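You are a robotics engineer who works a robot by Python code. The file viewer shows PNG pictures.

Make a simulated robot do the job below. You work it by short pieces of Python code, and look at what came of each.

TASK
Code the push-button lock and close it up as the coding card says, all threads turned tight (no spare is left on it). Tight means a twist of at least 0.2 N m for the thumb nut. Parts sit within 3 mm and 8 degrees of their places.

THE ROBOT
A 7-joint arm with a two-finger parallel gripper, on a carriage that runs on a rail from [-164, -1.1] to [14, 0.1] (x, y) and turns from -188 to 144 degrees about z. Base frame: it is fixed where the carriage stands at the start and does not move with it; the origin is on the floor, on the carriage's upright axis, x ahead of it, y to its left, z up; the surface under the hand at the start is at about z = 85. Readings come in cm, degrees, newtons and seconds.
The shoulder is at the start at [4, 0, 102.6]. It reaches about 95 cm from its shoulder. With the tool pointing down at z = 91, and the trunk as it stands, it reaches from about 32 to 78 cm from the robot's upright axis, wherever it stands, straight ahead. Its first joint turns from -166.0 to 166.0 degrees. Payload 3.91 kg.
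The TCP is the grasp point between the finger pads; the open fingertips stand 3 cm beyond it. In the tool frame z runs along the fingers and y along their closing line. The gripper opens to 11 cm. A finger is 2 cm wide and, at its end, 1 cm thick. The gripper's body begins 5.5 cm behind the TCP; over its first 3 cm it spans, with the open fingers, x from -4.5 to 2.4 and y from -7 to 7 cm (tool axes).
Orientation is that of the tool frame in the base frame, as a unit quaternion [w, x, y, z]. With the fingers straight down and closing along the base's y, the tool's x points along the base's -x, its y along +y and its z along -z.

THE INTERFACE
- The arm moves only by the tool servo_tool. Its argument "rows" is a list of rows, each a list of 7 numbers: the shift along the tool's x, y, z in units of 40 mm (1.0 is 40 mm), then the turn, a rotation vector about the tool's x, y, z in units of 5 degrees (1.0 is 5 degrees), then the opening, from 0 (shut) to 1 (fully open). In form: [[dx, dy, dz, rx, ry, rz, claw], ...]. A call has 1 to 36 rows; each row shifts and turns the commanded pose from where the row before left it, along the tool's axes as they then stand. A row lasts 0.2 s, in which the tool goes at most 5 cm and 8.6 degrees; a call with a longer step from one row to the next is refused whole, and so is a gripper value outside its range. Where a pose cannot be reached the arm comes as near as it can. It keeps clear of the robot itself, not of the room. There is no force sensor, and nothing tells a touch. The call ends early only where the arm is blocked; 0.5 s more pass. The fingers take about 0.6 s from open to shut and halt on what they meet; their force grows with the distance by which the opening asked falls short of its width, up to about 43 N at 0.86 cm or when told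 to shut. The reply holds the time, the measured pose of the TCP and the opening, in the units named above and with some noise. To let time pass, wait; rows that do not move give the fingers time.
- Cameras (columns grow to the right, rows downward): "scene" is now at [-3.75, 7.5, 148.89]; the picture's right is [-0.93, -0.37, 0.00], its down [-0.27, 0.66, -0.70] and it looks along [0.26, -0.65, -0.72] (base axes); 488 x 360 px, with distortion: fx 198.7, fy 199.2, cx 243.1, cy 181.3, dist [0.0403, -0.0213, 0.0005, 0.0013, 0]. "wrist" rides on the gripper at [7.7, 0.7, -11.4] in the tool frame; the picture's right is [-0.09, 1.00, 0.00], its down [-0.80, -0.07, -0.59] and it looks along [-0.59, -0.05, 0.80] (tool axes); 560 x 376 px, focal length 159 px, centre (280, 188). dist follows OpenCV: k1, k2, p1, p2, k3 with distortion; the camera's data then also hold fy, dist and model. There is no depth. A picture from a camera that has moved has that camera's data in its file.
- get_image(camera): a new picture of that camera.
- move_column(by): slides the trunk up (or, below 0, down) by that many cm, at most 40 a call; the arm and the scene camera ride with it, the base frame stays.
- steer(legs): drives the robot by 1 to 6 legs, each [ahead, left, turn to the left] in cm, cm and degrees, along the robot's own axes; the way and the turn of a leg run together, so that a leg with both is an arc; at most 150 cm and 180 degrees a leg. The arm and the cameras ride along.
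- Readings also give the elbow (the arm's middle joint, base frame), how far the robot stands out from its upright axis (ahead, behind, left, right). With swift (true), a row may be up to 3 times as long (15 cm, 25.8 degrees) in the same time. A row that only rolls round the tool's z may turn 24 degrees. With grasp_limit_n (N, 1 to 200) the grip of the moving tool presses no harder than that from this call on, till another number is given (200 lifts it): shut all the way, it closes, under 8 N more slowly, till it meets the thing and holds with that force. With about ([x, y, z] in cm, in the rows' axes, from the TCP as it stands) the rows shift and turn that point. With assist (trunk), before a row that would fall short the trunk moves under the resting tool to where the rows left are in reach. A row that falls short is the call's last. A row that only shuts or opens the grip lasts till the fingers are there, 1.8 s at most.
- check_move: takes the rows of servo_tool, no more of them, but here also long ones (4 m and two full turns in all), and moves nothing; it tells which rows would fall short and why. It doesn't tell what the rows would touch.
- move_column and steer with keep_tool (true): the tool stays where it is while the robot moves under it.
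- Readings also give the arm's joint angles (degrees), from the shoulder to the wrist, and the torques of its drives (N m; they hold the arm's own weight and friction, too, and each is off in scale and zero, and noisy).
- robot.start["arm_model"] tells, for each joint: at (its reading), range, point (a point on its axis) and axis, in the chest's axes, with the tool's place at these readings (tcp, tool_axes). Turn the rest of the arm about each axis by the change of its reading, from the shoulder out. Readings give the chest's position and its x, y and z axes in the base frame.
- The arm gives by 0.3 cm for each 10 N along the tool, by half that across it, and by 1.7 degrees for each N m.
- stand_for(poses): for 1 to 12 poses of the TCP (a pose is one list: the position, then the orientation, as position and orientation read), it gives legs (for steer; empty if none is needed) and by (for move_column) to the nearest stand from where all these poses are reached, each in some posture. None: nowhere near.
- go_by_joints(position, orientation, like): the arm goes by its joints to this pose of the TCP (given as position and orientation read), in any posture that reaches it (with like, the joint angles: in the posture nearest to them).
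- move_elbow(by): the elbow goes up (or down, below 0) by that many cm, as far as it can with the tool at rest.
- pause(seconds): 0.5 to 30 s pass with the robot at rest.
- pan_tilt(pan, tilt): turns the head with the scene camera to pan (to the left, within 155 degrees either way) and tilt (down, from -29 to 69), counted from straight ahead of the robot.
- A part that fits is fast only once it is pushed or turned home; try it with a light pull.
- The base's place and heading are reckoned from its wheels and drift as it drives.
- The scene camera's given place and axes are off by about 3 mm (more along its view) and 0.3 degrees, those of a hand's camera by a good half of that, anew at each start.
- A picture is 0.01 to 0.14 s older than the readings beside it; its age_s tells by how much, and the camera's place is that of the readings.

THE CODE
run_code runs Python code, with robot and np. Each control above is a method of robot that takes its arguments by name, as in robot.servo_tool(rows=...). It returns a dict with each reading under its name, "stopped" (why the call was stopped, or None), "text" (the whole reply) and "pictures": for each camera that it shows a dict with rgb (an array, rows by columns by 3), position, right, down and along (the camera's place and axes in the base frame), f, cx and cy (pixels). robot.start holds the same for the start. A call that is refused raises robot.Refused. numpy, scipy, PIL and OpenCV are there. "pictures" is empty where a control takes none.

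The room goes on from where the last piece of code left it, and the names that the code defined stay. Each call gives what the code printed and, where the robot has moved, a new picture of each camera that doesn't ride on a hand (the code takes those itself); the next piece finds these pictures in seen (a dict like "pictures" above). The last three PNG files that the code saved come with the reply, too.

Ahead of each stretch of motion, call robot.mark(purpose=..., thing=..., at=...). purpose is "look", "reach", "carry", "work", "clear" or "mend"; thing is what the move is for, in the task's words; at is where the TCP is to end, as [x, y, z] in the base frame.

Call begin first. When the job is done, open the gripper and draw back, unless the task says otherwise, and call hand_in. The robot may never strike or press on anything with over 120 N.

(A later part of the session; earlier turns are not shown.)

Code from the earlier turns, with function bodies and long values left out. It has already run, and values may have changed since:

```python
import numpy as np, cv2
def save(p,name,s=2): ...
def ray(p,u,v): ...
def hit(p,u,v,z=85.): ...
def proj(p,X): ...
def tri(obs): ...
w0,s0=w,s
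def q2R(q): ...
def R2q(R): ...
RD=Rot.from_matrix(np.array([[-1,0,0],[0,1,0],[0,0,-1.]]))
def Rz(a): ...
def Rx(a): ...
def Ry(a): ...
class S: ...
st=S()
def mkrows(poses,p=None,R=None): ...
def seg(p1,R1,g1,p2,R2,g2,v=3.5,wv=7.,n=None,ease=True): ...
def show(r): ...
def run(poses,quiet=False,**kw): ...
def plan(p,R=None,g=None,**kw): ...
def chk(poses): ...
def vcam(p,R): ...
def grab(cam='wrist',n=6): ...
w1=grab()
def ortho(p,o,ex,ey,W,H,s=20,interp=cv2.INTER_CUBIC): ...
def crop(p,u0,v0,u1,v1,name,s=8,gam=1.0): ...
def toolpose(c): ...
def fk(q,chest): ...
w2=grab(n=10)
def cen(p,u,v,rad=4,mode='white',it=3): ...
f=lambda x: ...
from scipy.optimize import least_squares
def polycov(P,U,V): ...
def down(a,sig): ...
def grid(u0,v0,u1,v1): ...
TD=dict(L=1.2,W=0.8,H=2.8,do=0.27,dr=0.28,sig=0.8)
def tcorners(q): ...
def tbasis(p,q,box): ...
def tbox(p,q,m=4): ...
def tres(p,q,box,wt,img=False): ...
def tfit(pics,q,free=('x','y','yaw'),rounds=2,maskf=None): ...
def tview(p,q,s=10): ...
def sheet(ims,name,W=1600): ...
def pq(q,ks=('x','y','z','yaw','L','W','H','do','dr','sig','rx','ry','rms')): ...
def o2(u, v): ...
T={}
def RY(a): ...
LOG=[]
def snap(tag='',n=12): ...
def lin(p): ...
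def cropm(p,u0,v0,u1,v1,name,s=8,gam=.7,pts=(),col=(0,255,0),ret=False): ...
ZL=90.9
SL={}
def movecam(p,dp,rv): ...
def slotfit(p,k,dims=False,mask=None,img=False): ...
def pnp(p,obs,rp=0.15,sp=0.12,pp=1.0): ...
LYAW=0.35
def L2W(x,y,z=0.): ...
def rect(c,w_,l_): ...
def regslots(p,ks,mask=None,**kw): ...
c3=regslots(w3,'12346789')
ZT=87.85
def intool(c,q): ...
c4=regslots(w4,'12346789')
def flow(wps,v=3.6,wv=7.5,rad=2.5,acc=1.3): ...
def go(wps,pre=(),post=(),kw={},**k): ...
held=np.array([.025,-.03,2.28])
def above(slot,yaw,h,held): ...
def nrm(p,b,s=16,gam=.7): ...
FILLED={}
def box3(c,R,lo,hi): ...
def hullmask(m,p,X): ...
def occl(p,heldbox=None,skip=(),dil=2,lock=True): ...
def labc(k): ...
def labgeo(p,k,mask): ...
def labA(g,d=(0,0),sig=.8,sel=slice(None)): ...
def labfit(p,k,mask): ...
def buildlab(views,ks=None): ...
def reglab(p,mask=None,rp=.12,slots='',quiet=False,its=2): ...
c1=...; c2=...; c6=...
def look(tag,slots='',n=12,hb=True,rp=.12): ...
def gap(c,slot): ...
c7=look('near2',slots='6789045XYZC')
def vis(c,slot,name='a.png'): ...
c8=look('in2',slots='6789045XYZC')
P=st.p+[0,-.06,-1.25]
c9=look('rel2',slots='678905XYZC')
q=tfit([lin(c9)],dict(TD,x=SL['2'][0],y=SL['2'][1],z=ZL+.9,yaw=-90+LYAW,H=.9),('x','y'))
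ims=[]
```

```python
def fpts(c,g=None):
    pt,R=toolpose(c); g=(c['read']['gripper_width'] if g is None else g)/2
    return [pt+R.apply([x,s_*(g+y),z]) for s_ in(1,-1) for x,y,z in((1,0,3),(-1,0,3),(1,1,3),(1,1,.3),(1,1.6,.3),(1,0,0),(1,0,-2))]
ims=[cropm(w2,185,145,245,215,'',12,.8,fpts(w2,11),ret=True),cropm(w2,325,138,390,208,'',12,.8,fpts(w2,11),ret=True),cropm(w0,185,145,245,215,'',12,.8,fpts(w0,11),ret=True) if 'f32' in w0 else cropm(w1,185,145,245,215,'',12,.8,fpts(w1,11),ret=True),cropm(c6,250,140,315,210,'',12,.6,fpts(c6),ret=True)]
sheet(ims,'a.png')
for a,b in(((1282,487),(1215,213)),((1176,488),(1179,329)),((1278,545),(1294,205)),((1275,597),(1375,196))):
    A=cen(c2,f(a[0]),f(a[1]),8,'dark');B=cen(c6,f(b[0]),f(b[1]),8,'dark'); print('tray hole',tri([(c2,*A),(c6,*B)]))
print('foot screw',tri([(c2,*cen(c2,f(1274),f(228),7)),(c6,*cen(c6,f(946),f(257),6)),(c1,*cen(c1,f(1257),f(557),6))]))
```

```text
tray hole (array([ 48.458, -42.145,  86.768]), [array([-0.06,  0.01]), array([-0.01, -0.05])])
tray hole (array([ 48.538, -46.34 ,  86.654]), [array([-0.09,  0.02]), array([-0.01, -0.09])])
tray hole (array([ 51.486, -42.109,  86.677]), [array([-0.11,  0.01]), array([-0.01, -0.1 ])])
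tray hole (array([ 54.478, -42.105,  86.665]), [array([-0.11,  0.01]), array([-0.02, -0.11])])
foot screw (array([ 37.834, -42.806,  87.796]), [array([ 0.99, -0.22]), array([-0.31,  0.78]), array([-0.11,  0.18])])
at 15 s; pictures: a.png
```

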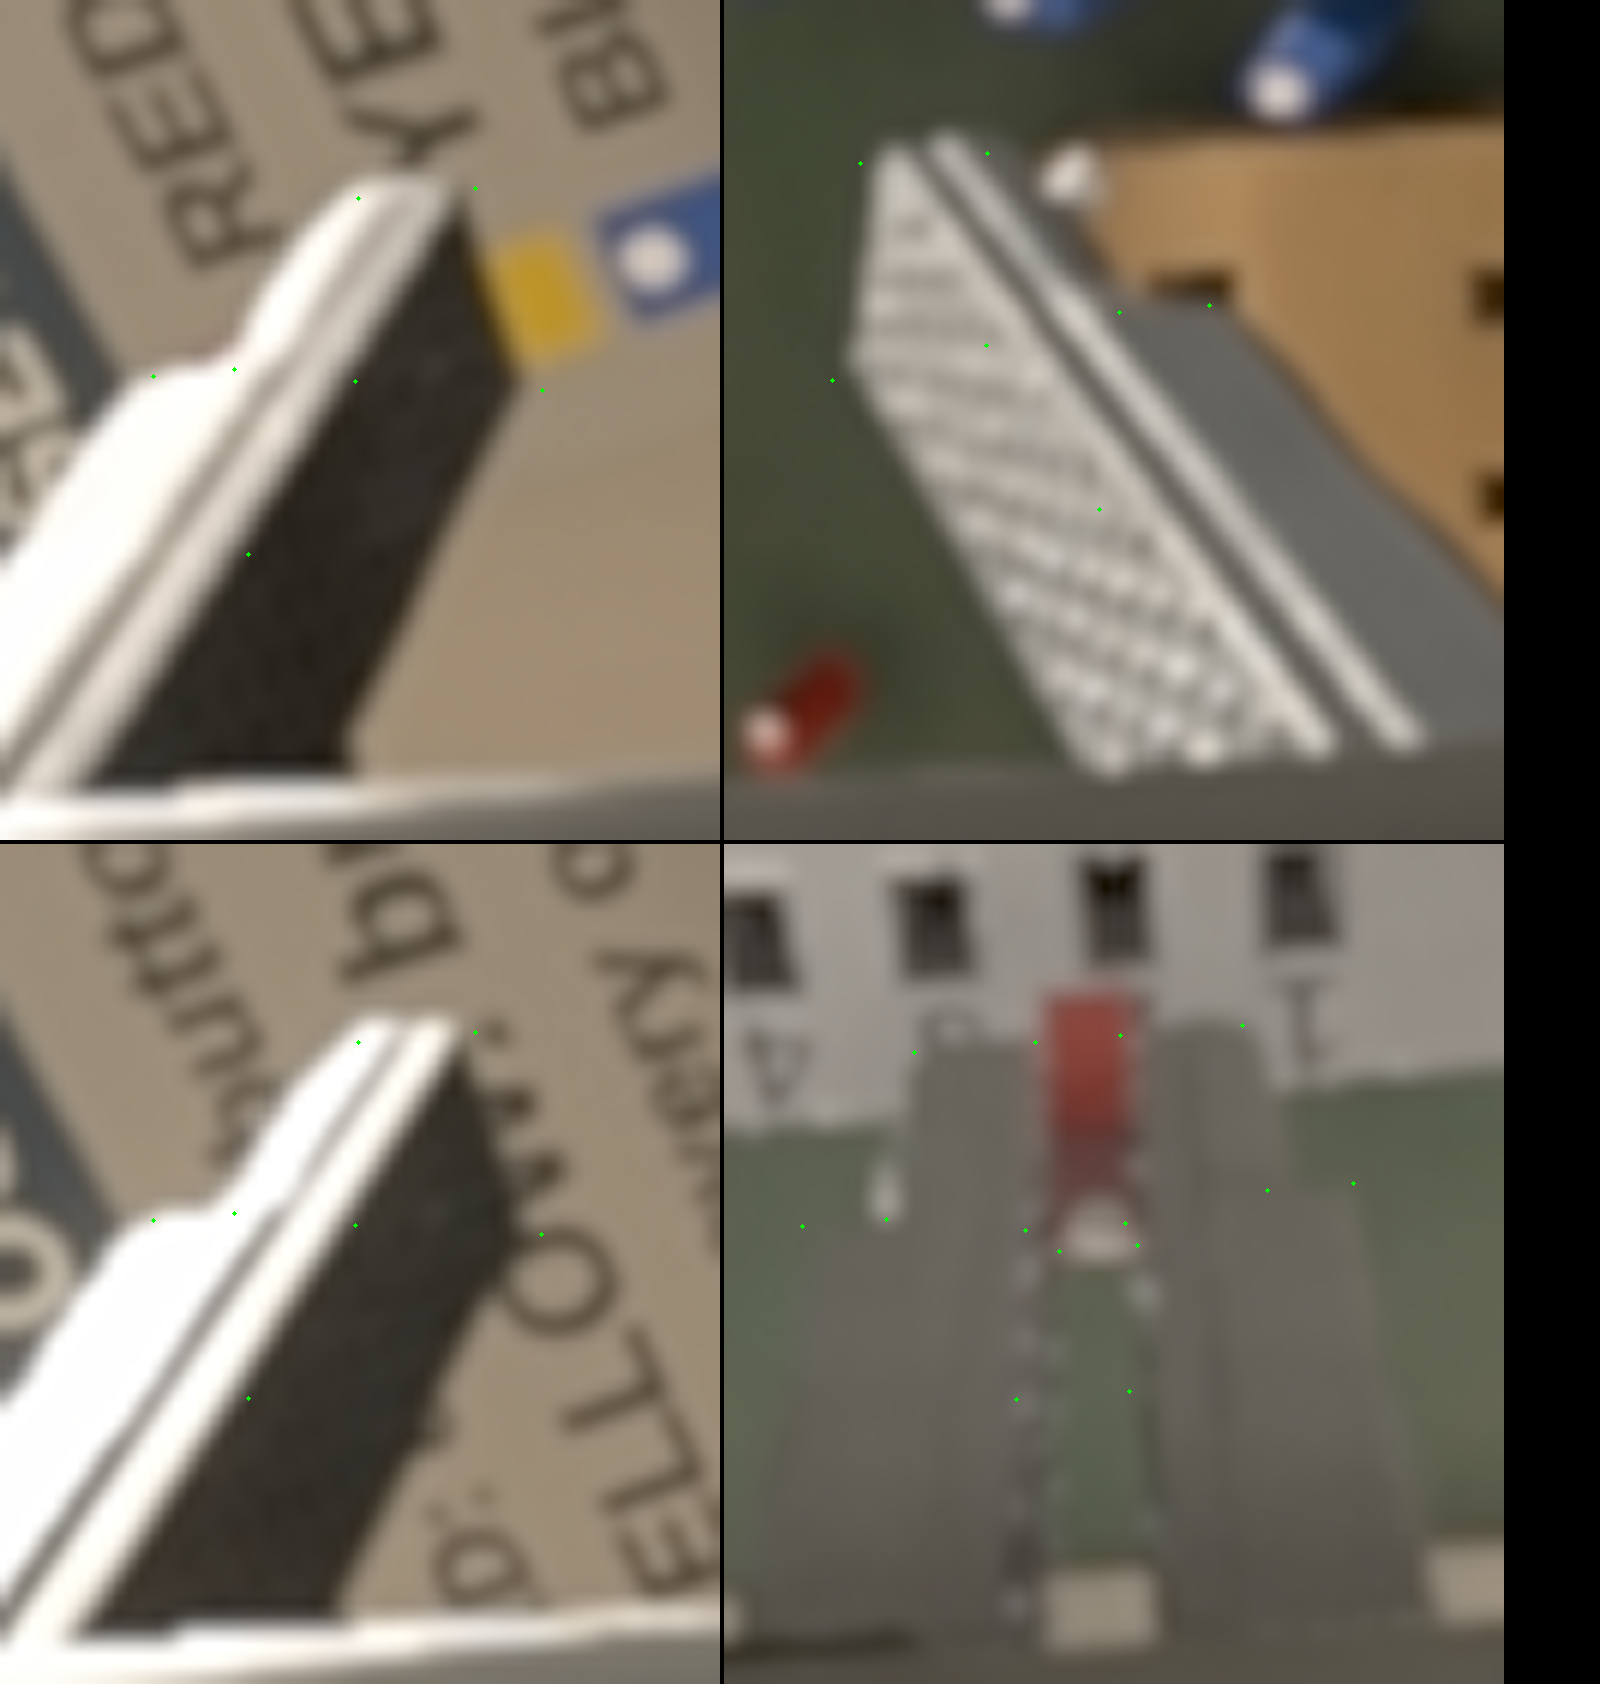

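```python
PROT=.95; OFFS=[(-8.6,np.array([.099,.099,-.083])),(-12,np.array([.167,.07,-.05])),(-89.6,np.array([-.227,-.1,.018])),(-89.85,np.array([-.24,-.03,-.02]))]
def offm(yaw,pr=False):
    A=[];b=[]
    for i,(y,o) in enumerate(OFFS):
        M=RY(y).as_matrix()[:2,:2]; w_=.85**(len(OFFS)-1-i)+.15
        A+=[np.c_[np.eye(2),M]*w_]; b+=[o[:2]*w_]
    A+=[np.c_[np.zeros((2,2)),np.eye(2)]*.3]; b+=[np.array([-.2,0])*.3]
    x=np.linalg.lstsq(np.vstack(A),np.concatenate(b),rcond=None)[0]
    if pr: print('c,m',x)
    return np.r_[x[:2]+RY(yaw).as_matrix()[:2,:2]@x[2:],np.mean([o[2] for y,o in OFFS[-5:]])]
def pnp(p,obs,rp=0.15,sp=0.12,pp=1.0):
    X=np.array([o[0] for o in obs]);uv=np.array([o[1] for o in obs]); pr=p.get('prior')
    def res(x):
        c=movecam(p,x[:3],x[3:]); e=x[:3]/pp if pr is None else (toolpose(c)[0]-pr)/[.25,.25,.07]
        return np.r_[((proj(c,X)-uv)/sp).ravel(),x[3:]/rp,e]
    sol=least_squares(res,np.zeros(6),loss='soft_l1',f_scale=1.5); c=movecam(p,sol.x[:3],sol.x[3:])
    return c,sol.x,proj(c,X)-uv
def look(tag,slots='',n=12,rp=.12,rec=True):
    c=snap(tag,n); c['filled']=dict(FILLED); c['prior']=st.p+offm(st.yaw)
    if st.held is not None: c['heldbox']=(st.held-st.hs,st.held+st.hs+[0,0,st.hh])
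    c2_=reglab(c,slots=slots,rp=rp,its=3)
    if c2_ is None or len(c2_['obs'])<3:
        c['position']=c['position']+(c['prior']-toolpose(c)[0]); c['mask']=occl(c,c.get('heldbox')); c['reg']=False; return c
    LOG[-1]=c2_; pt,Rt=toolpose(c2_); print('  off',(pt-st.p).round(3),'pred',offm(st.yaw).round(3),np.degrees((Rt*st.R.inv()).as_rotvec()).round(2)); c2_['reg']=True
    if rec: OFFS.append((st.yaw,pt-st.p))
    return c2_
st.hh=2.7
def wrap(a): return (a+180)%360-180
def fitT(c,k,multi=False):
    cl=lin(c); m=occl(c,dil=1,lock=False); q0={**T[k],**TD,'z':ZT}
    best=min([tfit([cl],{**q0,'yaw':q0['yaw']+da},maskf=lambda p:m,rounds=3) for da in((0,-12,12) if multi else (0,))],key=lambda q:q['rms'])
    print(' ',k,pq(best,('x','y','yaw','rms'))); return best
GZ=2.28
def reach(k,yaw,narrow,name,via=(),hz=93.3,top=98.0,go_down=True,gopen=None):
    st.k=k; st.narrow=narrow; st.dy=round(wrap(yaw-T[k]['yaw'])/90)*90; yaw=yaw+wrap(T[k]['yaw']+st.dy-yaw)
    st.go=gopen or (.215 if narrow else .19); X=np.array([T[k]['x'],T[k]['y'],0])-offm(yaw)
    robot.mark(purpose='reach',thing=name,at=[X[0],X[1],ZT+GZ])
    dz=top-st.p[2]
    go([(*st.p[:2],st.p[2]+1.6,st.yaw,st.g),(*st.p[:2],top,st.yaw+np.clip(yaw-st.yaw,-8,8),st.g),*via,(*X[:2],top,yaw-np.clip(yaw-st.yaw,-12,12),st.go),(*X[:2],hz,yaw,st.go)],rad=3.5)
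    c=look('hover'+k); T[k]=q=fitT(c,k,True); st.c=c
    sheet([cropm(c,200,90,360,215,'',6,.7,ret=True),tview(c,q,10)],'a.png')
    if go_down: descend()
def descend(dx=0.):
    c=st.c; k=st.k; q=T[k]; pt,Rt=toolpose(c); cy=(Rt*RD.inv()).as_euler('zyx',degrees=True)[0]
    yaw=st.yaw+wrap(q['yaw']+st.dy-cy); off=pt-st.p+offm(yaw)-offm(st.yaw)
    P=np.array([q['x'],q['y'],ZT])-RY(yaw).apply([.08+dx,-.03,GZ])-off
    go([(*P[:2],st.p[2]-1.0,yaw,st.go),(*P,yaw,st.go)],v=2,acc=.8)
    measure()
def measure():
    k=st.k; c=look('grasp'+k,n=20); q=fitT(c,k); d,Rr=intool(c,q); st.c=c; T[k]=q
    st.d=d; st.dyaw=wrap(Rr.as_euler('zyx',degrees=True)[0]+st.dy); st.Rr=Rr; print('  in tool',d.round(3),'yaw err',round(st.dyaw,2))
    sheet([cropm(c,240,130,330,215,'',10,.6,ret=True),tview(c,q,14)],'b.png')
st.yaw=-89.85; offm(0,True)
robot.mark(purpose='clear',thing='slot 2',at=[*st.p[:2],98])
reach('R1',-31,False,'red tumbler for slot X')
```

```text
c,m [-0.137  0.229 -0.29  -0.094]
pos [10.7, -41.73, 93.01] rpy [-30.9  -0.2   0.2] w 2.08 stop None t 18.3
 q [101.8, 17.8, 2.2, 119.4, -0.7, 42.9, -68.5] tau [-0.61, -13.79, -0.53, -7.74, -0.1, 0.11, -0.01]
 err [ 0.01 -0.26 -0.29] [ 0.19 -0.17  0.04]
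[7]hoverR1 cam-cmd [-0.11 -0.12 -0.11] [ 0.2  -0.15  0.2 ] fk-cmd [ 0.1  -0.23 -0.07]
too few |
  R1 x=11.04 y=-41.27 yaw=-29.72 rms=7.90
pos [11.04, -41.37, 90.13] rpy [-30.   -0.3   0.1] w 2.08 stop None t 19.4
 q [101.2, 20.8, 2.1, 121.3, -0.9, 38.1, -68.6] tau [-0.25, -13.35, -0.8, -7.6, -0.14, 0.04, -0.01]
 err [-0.01 -0.08 -0.03] [ 0.05 -0.25 -0.09]
[8]graspR1 cam-cmd [ 0.05 -0.06 -0.07] [ 0.29 -0.2  -0.03] fk-cmd [ 0.16 -0.11 -0.02]
too few |
  R1 x=10.97 y=-41.39 yaw=-40.21 rms=1.94
  in tool [ 0.084 -0.18   2.279] yaw err -10.25
at 19 s; pictures: scene, a.png, b.png
```

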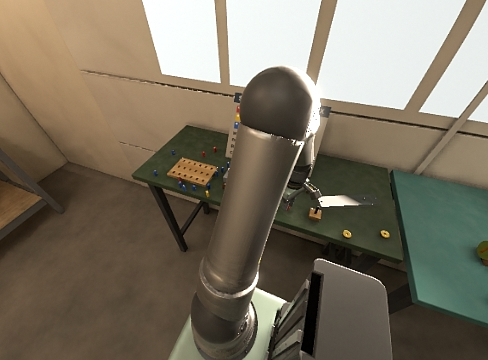

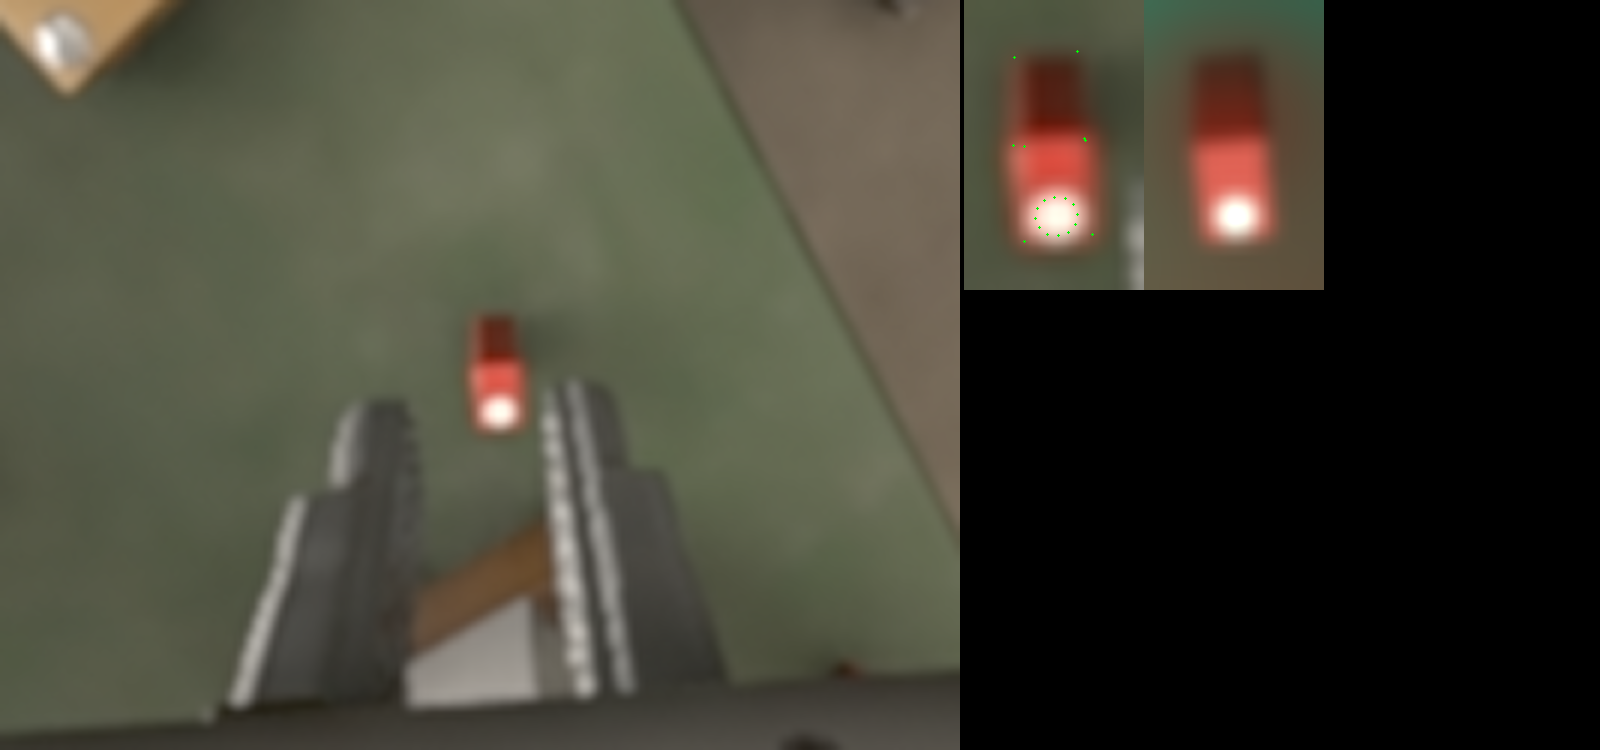

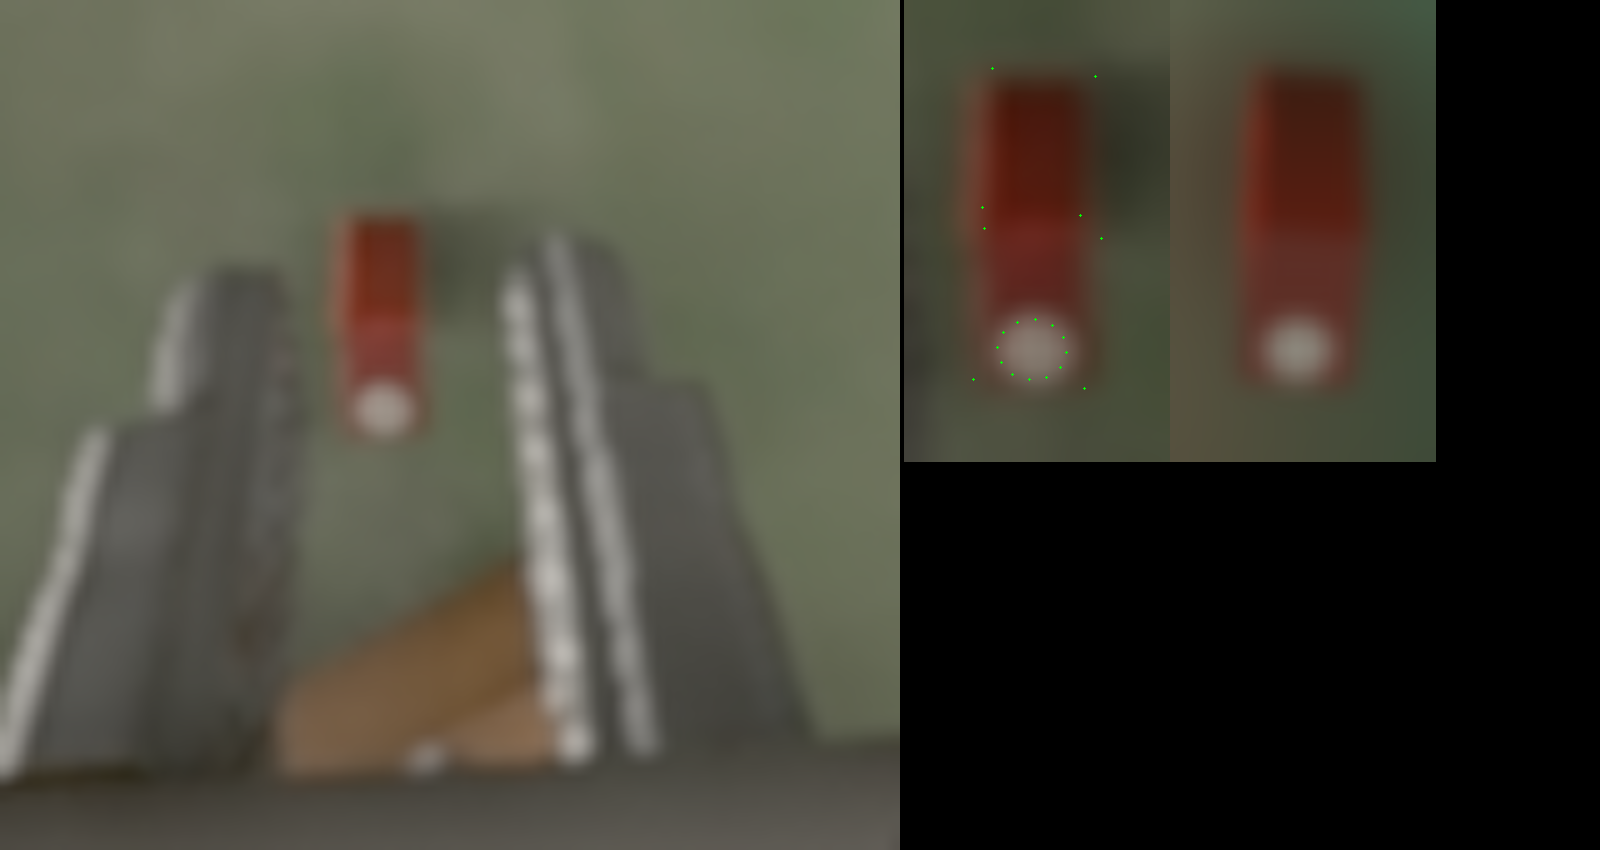

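```python
m=occl(st.c,dil=1,lock=False)
q=tfit([lin(st.c)],{**T['R1'],'yaw':-30.3},('x','y'),maskf=lambda p:m); d,Rr=intool(st.c,q); print(pq(q),d); st.d=d; st.dyaw=0
def grip(corr_yaw=True):
    dy=st.d[1]+.03; P=st.p+st.R.apply([0,dy,0]) if abs(dy)>.04 else st.p
    da=st.dyaw if (corr_yaw and abs(st.dyaw)>1) else 0
    ps=[]
    if abs(dy)>.04 or da: st.yaw+=da; ps=[(P,RY(st.yaw),st.g)]
    run(ps+[(P,RY(st.yaw),0.)],grasp_limit_n=15)
    st.held=np.array([st.d[0],-.03,st.d[2]]); st.hs=np.array([.4,.6,0]) if st.narrow else np.array([.6,.4,0]); st.hyaw=st.dyaw-da
def carry(slot,yaw,name,h=1.5,via=(),top=98.2):
    st.slot=slot; yaw=yaw+LYAW-st.hyaw; P=above(slot,yaw,h,st.held)-offm(yaw)
    robot.mark(purpose='carry',thing=name,at=list(above(slot,yaw,-1.8,st.held)))
    go([(*st.p[:2],st.p[2]+2.5,st.yaw,0),(*st.p[:2],top,st.yaw+np.clip(yaw-st.yaw,-12,12),0),*via,(*P[:2],max(top,P[2]+.6),yaw,0),(*P,yaw,0)],rad=3,acc=1.1)
    st.c=c=look('hover'+slot); st.e=gap(c,slot); vis(c,slot); save(c,'b.png',2)
grip(); carry('X',-90,'red tumbler to slot X')
```

```text
x=10.94 y=-41.43 z=87.85 yaw=-30.30 L=1.20 W=0.80 H=2.70 do=0.32 dr=0.24 sig=0.90 rms=2.37 [ 0.086 -0.228  2.279]
pos [10.93, -41.55, 90.28] rpy [-30.   -0.3   0.2] w 0.7 stop None t 20.7
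 q [101.3, 21.0, 2.1, 120.9, -0.9, 38.4, -68.8] tau [-0.44, -14.12, -0.35, -7.81, -0.06, 0.16, -0.09]
 err [-0.02 -0.09  0.12] [ 0.16 -0.28 -0.09]
pos [26.42, -48.59, 97.45] rpy [-89.7  -0.2   0. ] w 0.7 stop None t 23.8
 q [78.1, 22.8, -2.5, 103.4, 1.3, 53.9, 8.3] tau [-0.81, -15.18, -0.84, -8.84, -0.05, 0.24, 0.0]
 err [ 0.15 -0.04  0.04] [ 0.   -0.16 -0.03]
[9]hoverX cam-cmd [ 0.01 -0.1  -0.02] [ 0.2  -0.04  0.06] fk-cmd [ 0.26 -0.07 -0.  ]
reg 16738490ZC| [-0.225  0.08   0.006 -0.131 -0.002  0.212] rms 0.073
  off [-0.182 -0.044  0.004] pred [-0.23  -0.061 -0.034] [ 0.07 -0.04  0.27]
  foot-slot [0.05  0.023 1.538]
at 24 s; pictures: scene, a.png, b.png
```

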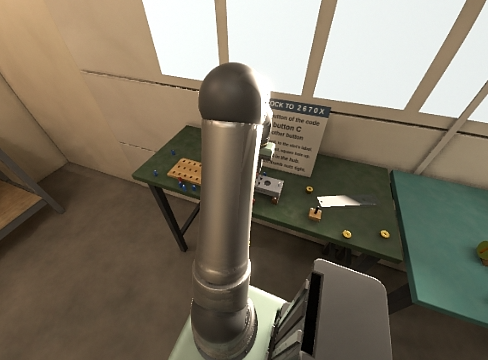

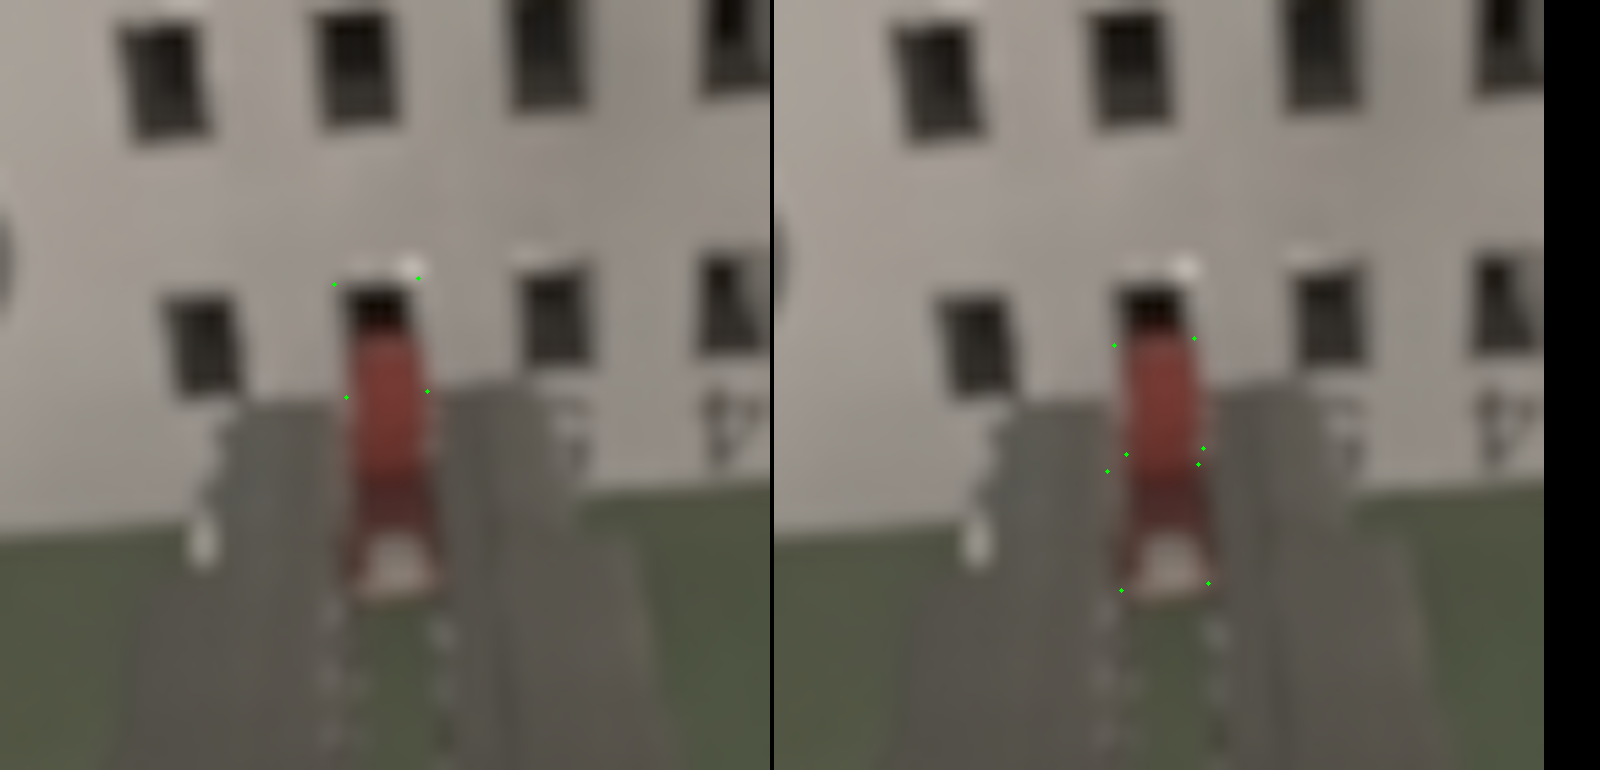

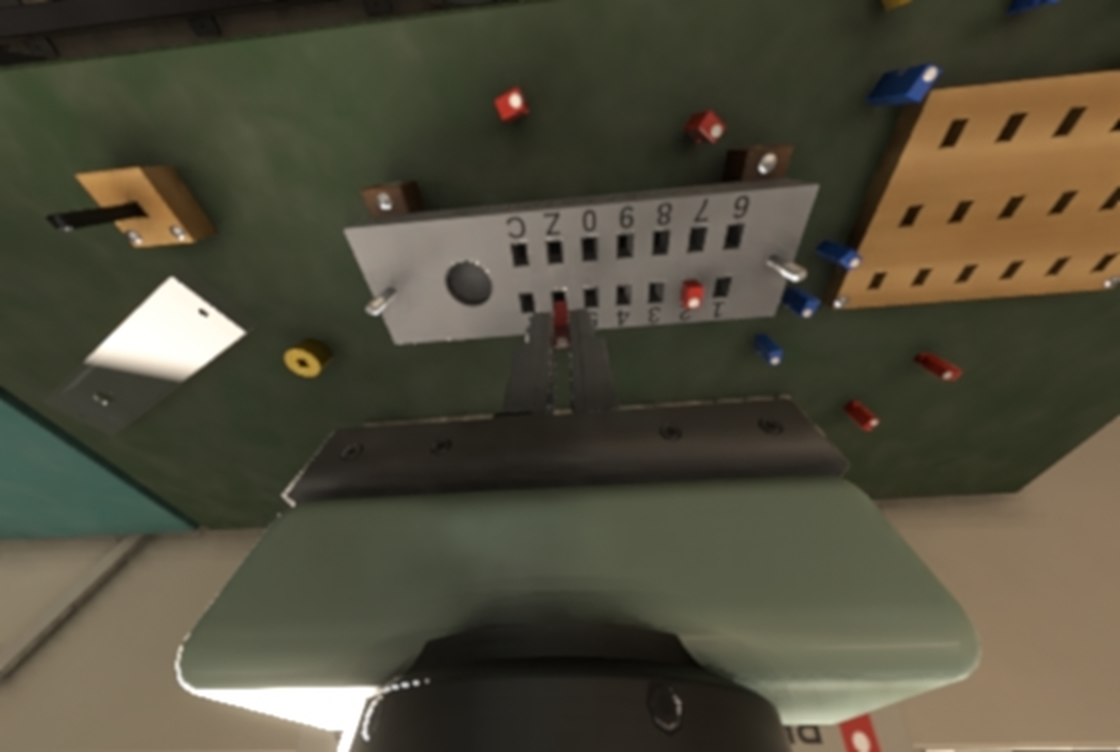

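```python
def heldcheck(c,col):
    a=(c['f32']/255)**2.2*1000; ch={'R':a[...,0]-a[...,1],'B':a[...,2]-a[...,1]*.6-a[...,0]*.4,'Y':a[...,1]-a[...,2]}[col]
    pt,Rt=toolpose(c); h=st.held; hs=st.hs
    e=proj(c,[pt+Rt.apply(h+[hs[0],0,2.7]),pt+Rt.apply(h+[hs[0],0,1.9]),pt+Rt.apply(h+[hs[0],hs[1],1.9])]); hw=abs(e[2,0]-e[1,0])
    v=int(round(e[1,1])); u=int(round(e[1,0])); n=int(hw+4); pr=ch[v-1:v+2,u-n:u+n+1].mean(0); us=np.arange(u-n,u+n+1)
    hi=np.median(pr[n-2:n+3])
    def cross(y,x,lv):
        i=np.argmax(y>lv); return x[i-1]+(x[i]-x[i-1])*(lv-y[i-1])/(y[i]-y[i-1])
    l=cross(pr,us,(hi+pr[:2].mean())/2); r=cross(pr[::-1],us[::-1],(hi+pr[-2:].mean())/2)
    v0=int(round(e[0,1])); vs=np.arange(v0-4,v0+6); pv=ch[v0-4:v0+6,u-2:u+3].mean(1); ve=cross(pv,vs,(pv[:2].mean()+pv[6:8].mean())/2)
    print('  held px: du %.2f width %.2f (model %.2f) dv %.2f'%((l+r)/2-e[1,0],r-l,2*hw,ve-e[0,1]),pv.round()); return (l+r)/2-e[1,0],ve-e[0,1]
def near(col,h=.3):
    e=st.e; P=st.p-e+[0,0,h]
    pt,Rt=toolpose(st.c); cy=(Rt*RD.inv()).as_euler('zyx',degrees=True)[0]
    run(seg(st.p,st.R,0,P+[0,0,.35],st.R,0,n=2,ease=False)+seg(P+[0,0,.35],st.R,0,P,st.R,0,n=2,ease=False))
    st.c=c=look('near'+st.slot); st.e=gap(c,st.slot); heldcheck(c,col); vis(c,st.slot)
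def insert(col,depth=1.72,release=True):
    e=st.e.copy(); P=st.p-[e[0]*.8,e[1]*.8,0]; z0=st.p[2]-e[2]
    ps=[(np.r_[P[:2],z0+z],st.R,0) for z in(min(e[2]-.05,.18),0,-.2,-.5,-1.0,-1.5,-depth)]
    run(ps); st.c=c=look('in'+st.slot,rec=False); st.e=gap(c,st.slot); vis(c,st.slot,'b.png')
    if release and abs(st.e[2]+depth)<.14: letgo(col)
    else: print('NOT RELEASED')
def letgo(col):
    robot.mark(purpose='clear',thing='tumbler in slot '+st.slot,at=[*st.p[:2],98])
    run([(st.p,st.R,.152 if st.narrow else .125)],quiet=True); st.held=None; FILLED[st.slot]=col
    st.c=c=look('rel'+st.slot,rec=False); s_=st.slot
    q=tfit([lin(c)],dict(TD,x=SL[s_][0],y=SL[s_][1],z=ZL+PROT,yaw=(90 if s_ in'67890ZC' else -90)+LYAW,H=PROT),('x','y')); print('  seated top - slot',(np.array([q['x'],q['y']])-SL[s_][:2]).round(3),round(q['rms'],2)); vis(c,s_,'c.png')
st.held[1]=-.02
heldcheck(st.c,'R'); near('R')
```

```text
held px: du 0.84 width 8.19 (model 7.58) dv 0.05 [ 1.  2.  5. 19. 45. 62. 66. 70. 71. 69.]
pos [26.29, -48.61, 96.2] rpy [-89.7  -0.2   0. ] w 0.7 stop None t 24.8
 q [78.2, 23.8, -2.6, 104.1, 1.4, 52.2, 8.1] tau [0.03, -15.43, -1.12, -8.61, 0.01, 0.1, -0.16]
 err [ 0.07 -0.04  0.03] [ 0.   -0.16 -0.03]
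[10]nearX cam-cmd [ 0.02 -0.13  0.1 ] [ 0.2   0.   -0.08] fk-cmd [ 0.16 -0.1  -0.  ]
reg 16738490ZC| [-0.205  0.11  -0.094 -0.176 -0.021 -0.073] rms 0.082
  off [-0.193 -0.057  0.028] pred [-0.209 -0.054 -0.026] [ 0.02 -0.02 -0.15]
  foot-slot [-0.002 -0.017  0.324]
  held px: du 0.87 width 7.74 (model 7.58) dv 0.74 [19. 19. 18. 17. 33. 49. 55. 58. 58. 57.]
at 25 s; pictures: scene, a.png
```

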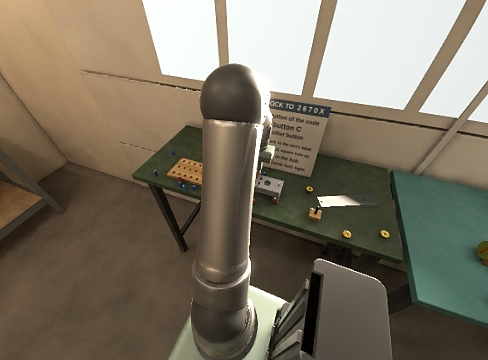

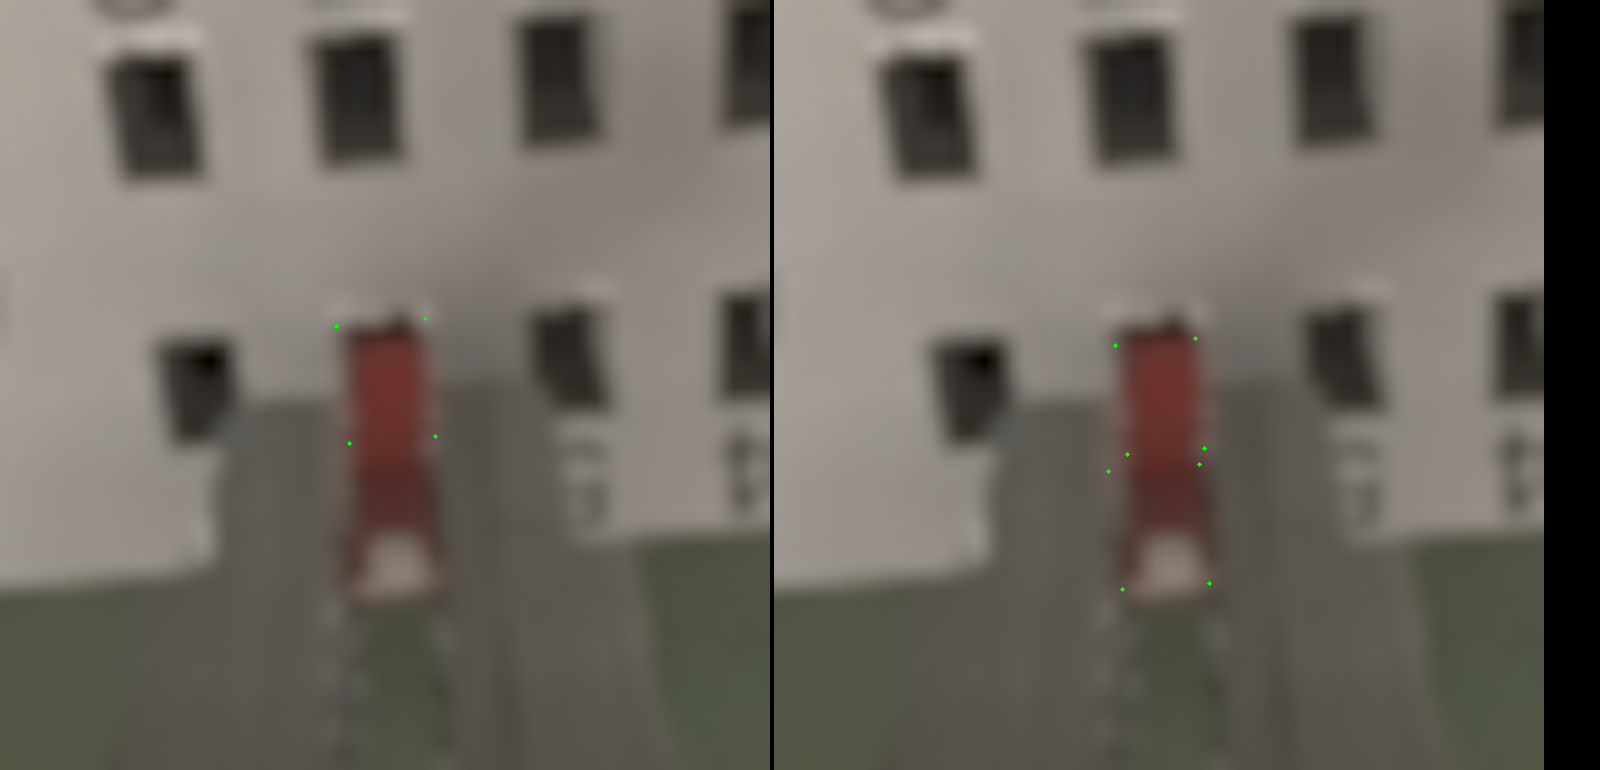

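```python
hh=st.held.copy(); st.held=held; heldcheck(c6,'R'); heldcheck(c7,'R'); st.held=hh
st.e[0]+=.015
insert('R')
```

```text
held px: du 0.30 width 8.19 (model 7.57) dv -0.21 [11. 11. 14. 25. 50. 70. 76. 87. 92. 89.]
  held px: du 0.33 width 7.99 (model 7.57) dv 0.71 [13. 14. 17. 20. 22. 37. 52. 58. 59. 57.]
pos [26.38, -48.68, 94.23] rpy [-89.7   0.    0.2] w 0.7 stop None t 26.5
 q [78.1, 25.4, -2.7, 105.1, 1.6, 49.7, 8.0] tau [-1.15, -15.95, -0.42, -9.78, 0.0, -0.06, -0.06]
 err [ 0.17 -0.12  0.1 ] [ 0.16  0.   -0.03]
[11]inX cam-cmd [ 0.02 -0.06  0.08] [0.32 0.06 0.03] fk-cmd [ 0.19 -0.1   0.13]
reg 16738490ZC| [-0.229  0.073  0.01  -0.228 -0.044 -0.133] rms 0.078
  off [-0.217 -0.035  0.118] pred [-0.203 -0.055 -0.004] [ 0.09  0.02 -0.1 ]
  foot-slot [-0.04   0.025 -1.63 ]
[12]relX cam-cmd [ 0.07 -0.16  0.17] [ 0.33 -0.01  0.05] fk-cmd [ 0.29 -0.16  0.06]
reg 16738490ZC| [-0.21   0.026 -0.107 -0.224 -0.006 -0.158] rms 0.089
  off [-0.162 -0.178  0.088] pred [-0.203 -0.055 -0.004] [ 0.1  -0.01 -0.1 ]
  seated top - slot [ 0.028 -0.041] 3.66
at 27 s; pictures: scene, b.png, c.png
```

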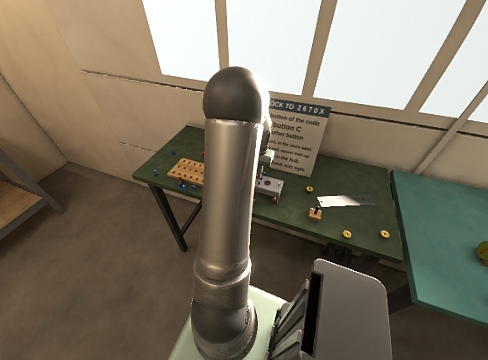

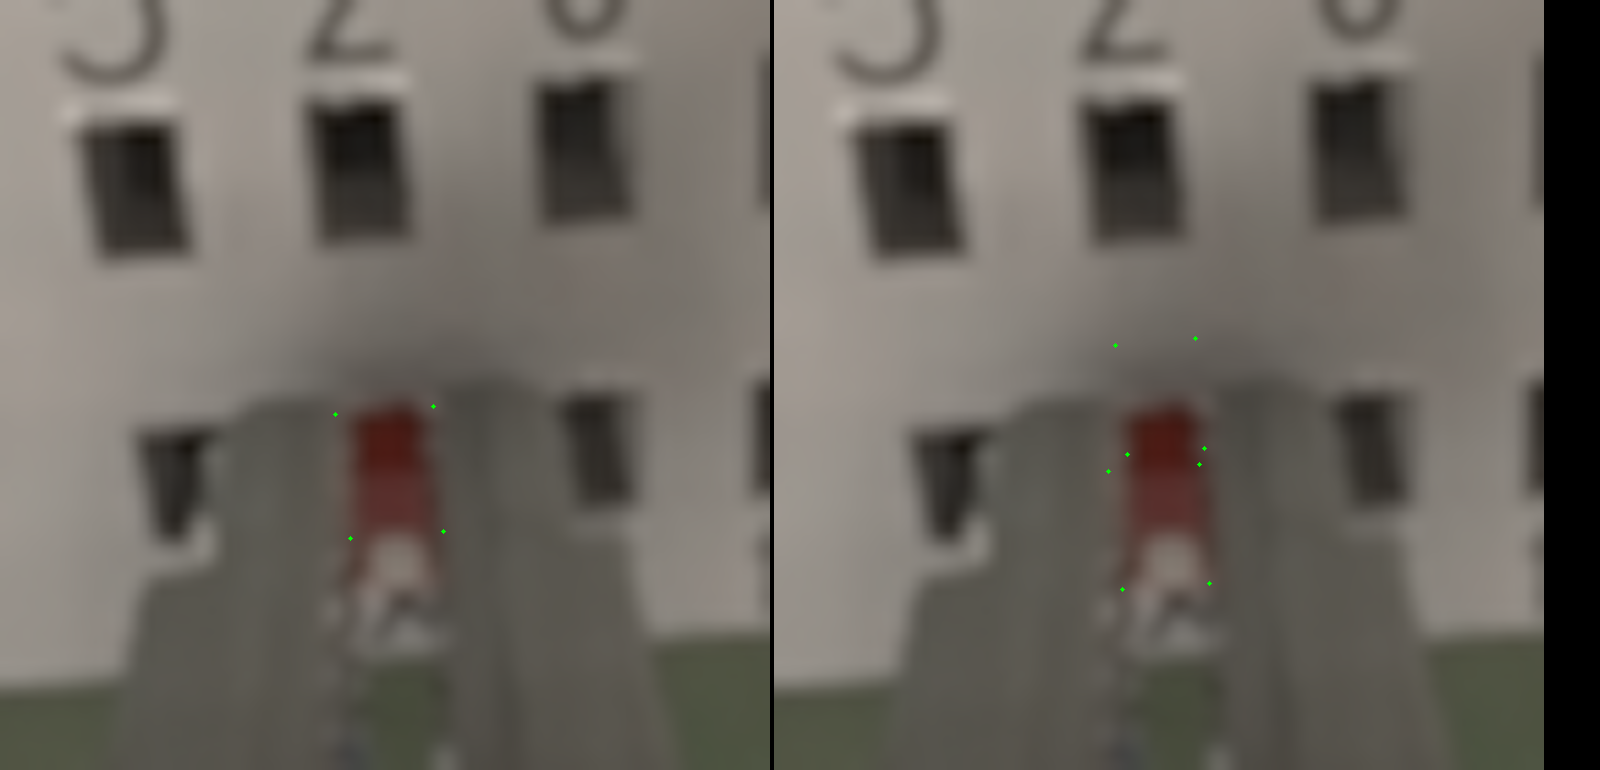

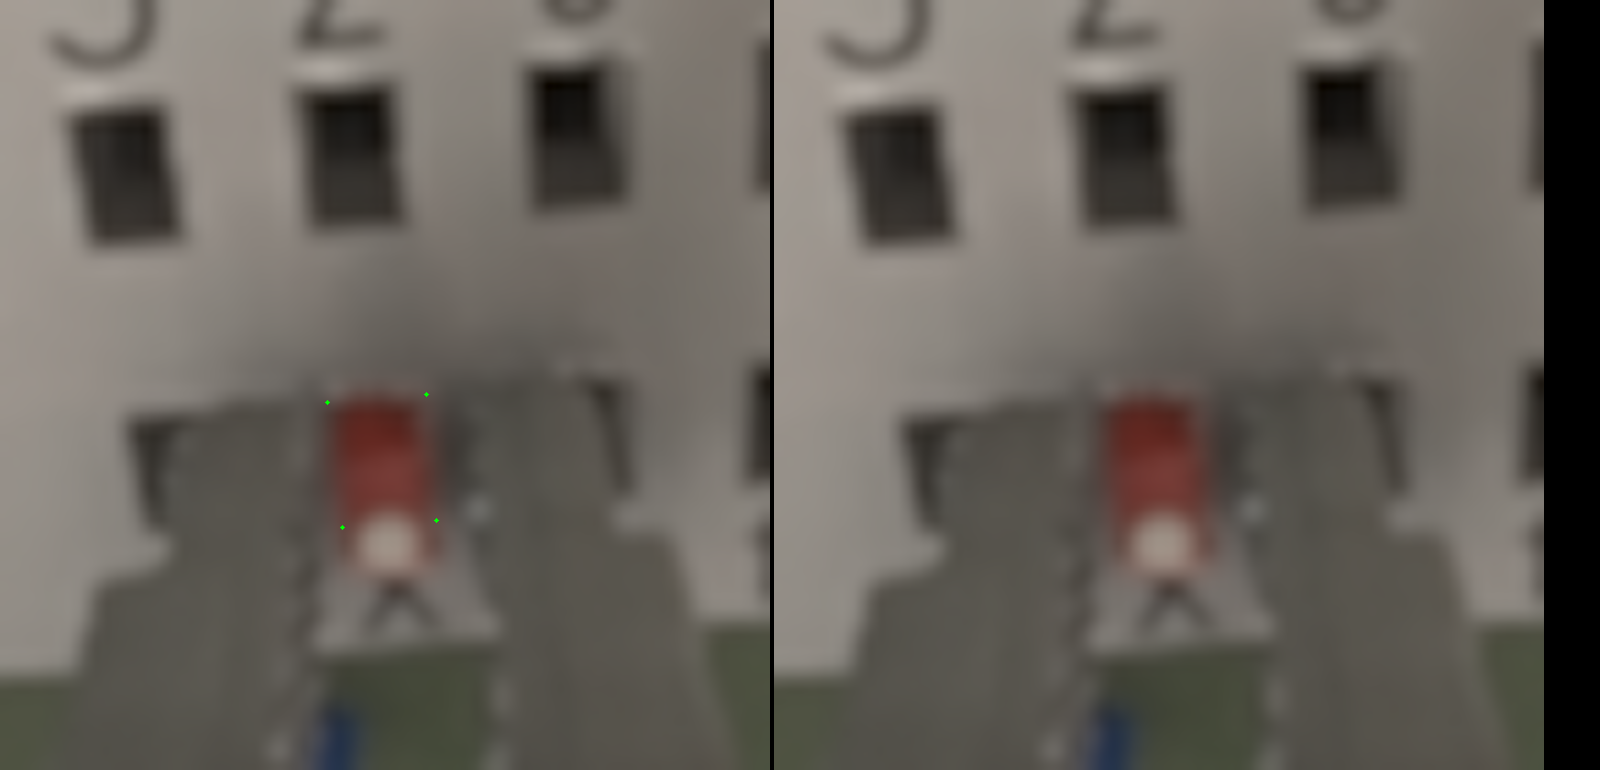

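```python
reach('R2',-160,False,'red tumbler for slot 0',top=97.6)
```

```text
pos [24.52, -39.64, 93.26] rpy [-159.6    0.     0.1] w 2.2 stop None t 30.4
 q [67.8, 15.5, -14.2, 123.6, 5.7, 41.7, 73.8] tau [-0.41, -12.1, -1.11, -8.22, -0.04, 0.27, -0.07]
 err [-0.11 -0.23 -0.04] [0.11 0.02 0.3 ]
[13]hoverR2 cam-cmd [-0.05 -0.01 -0.17] [ 0.02 -0.14  0.23] fk-cmd [ 0.03  0.   -0.09]
too few |
  R2 x=24.31 y=-39.19 yaw=19.93 rms=3.94
pos [24.75, -39.66, 90.08] rpy [-160.2    0.     0.2] w 2.23 stop None t 31.9
 q [68.1, 19.3, -13.8, 124.7, 7.6, 36.9, 72.8] tau [-0.54, -12.95, -1.02, -7.7, -0.14, 0.08, -0.03]
 err [ 0.11 -0.21 -0.05] [0.23 0.04 0.1 ]
[14]graspR2 cam-cmd [ 0.09 -0.11 -0.1 ] [ 0.1  -0.05  0.19] fk-cmd [ 0.18 -0.1  -0.04]
too few |
  R2 x=24.10 y=-39.16 yaw=17.98 rms=3.22
  in tool [-0.105 -0.127  2.28 ] yaw err -1.92
at 32 s; pictures: scene, a.png, b.png
```

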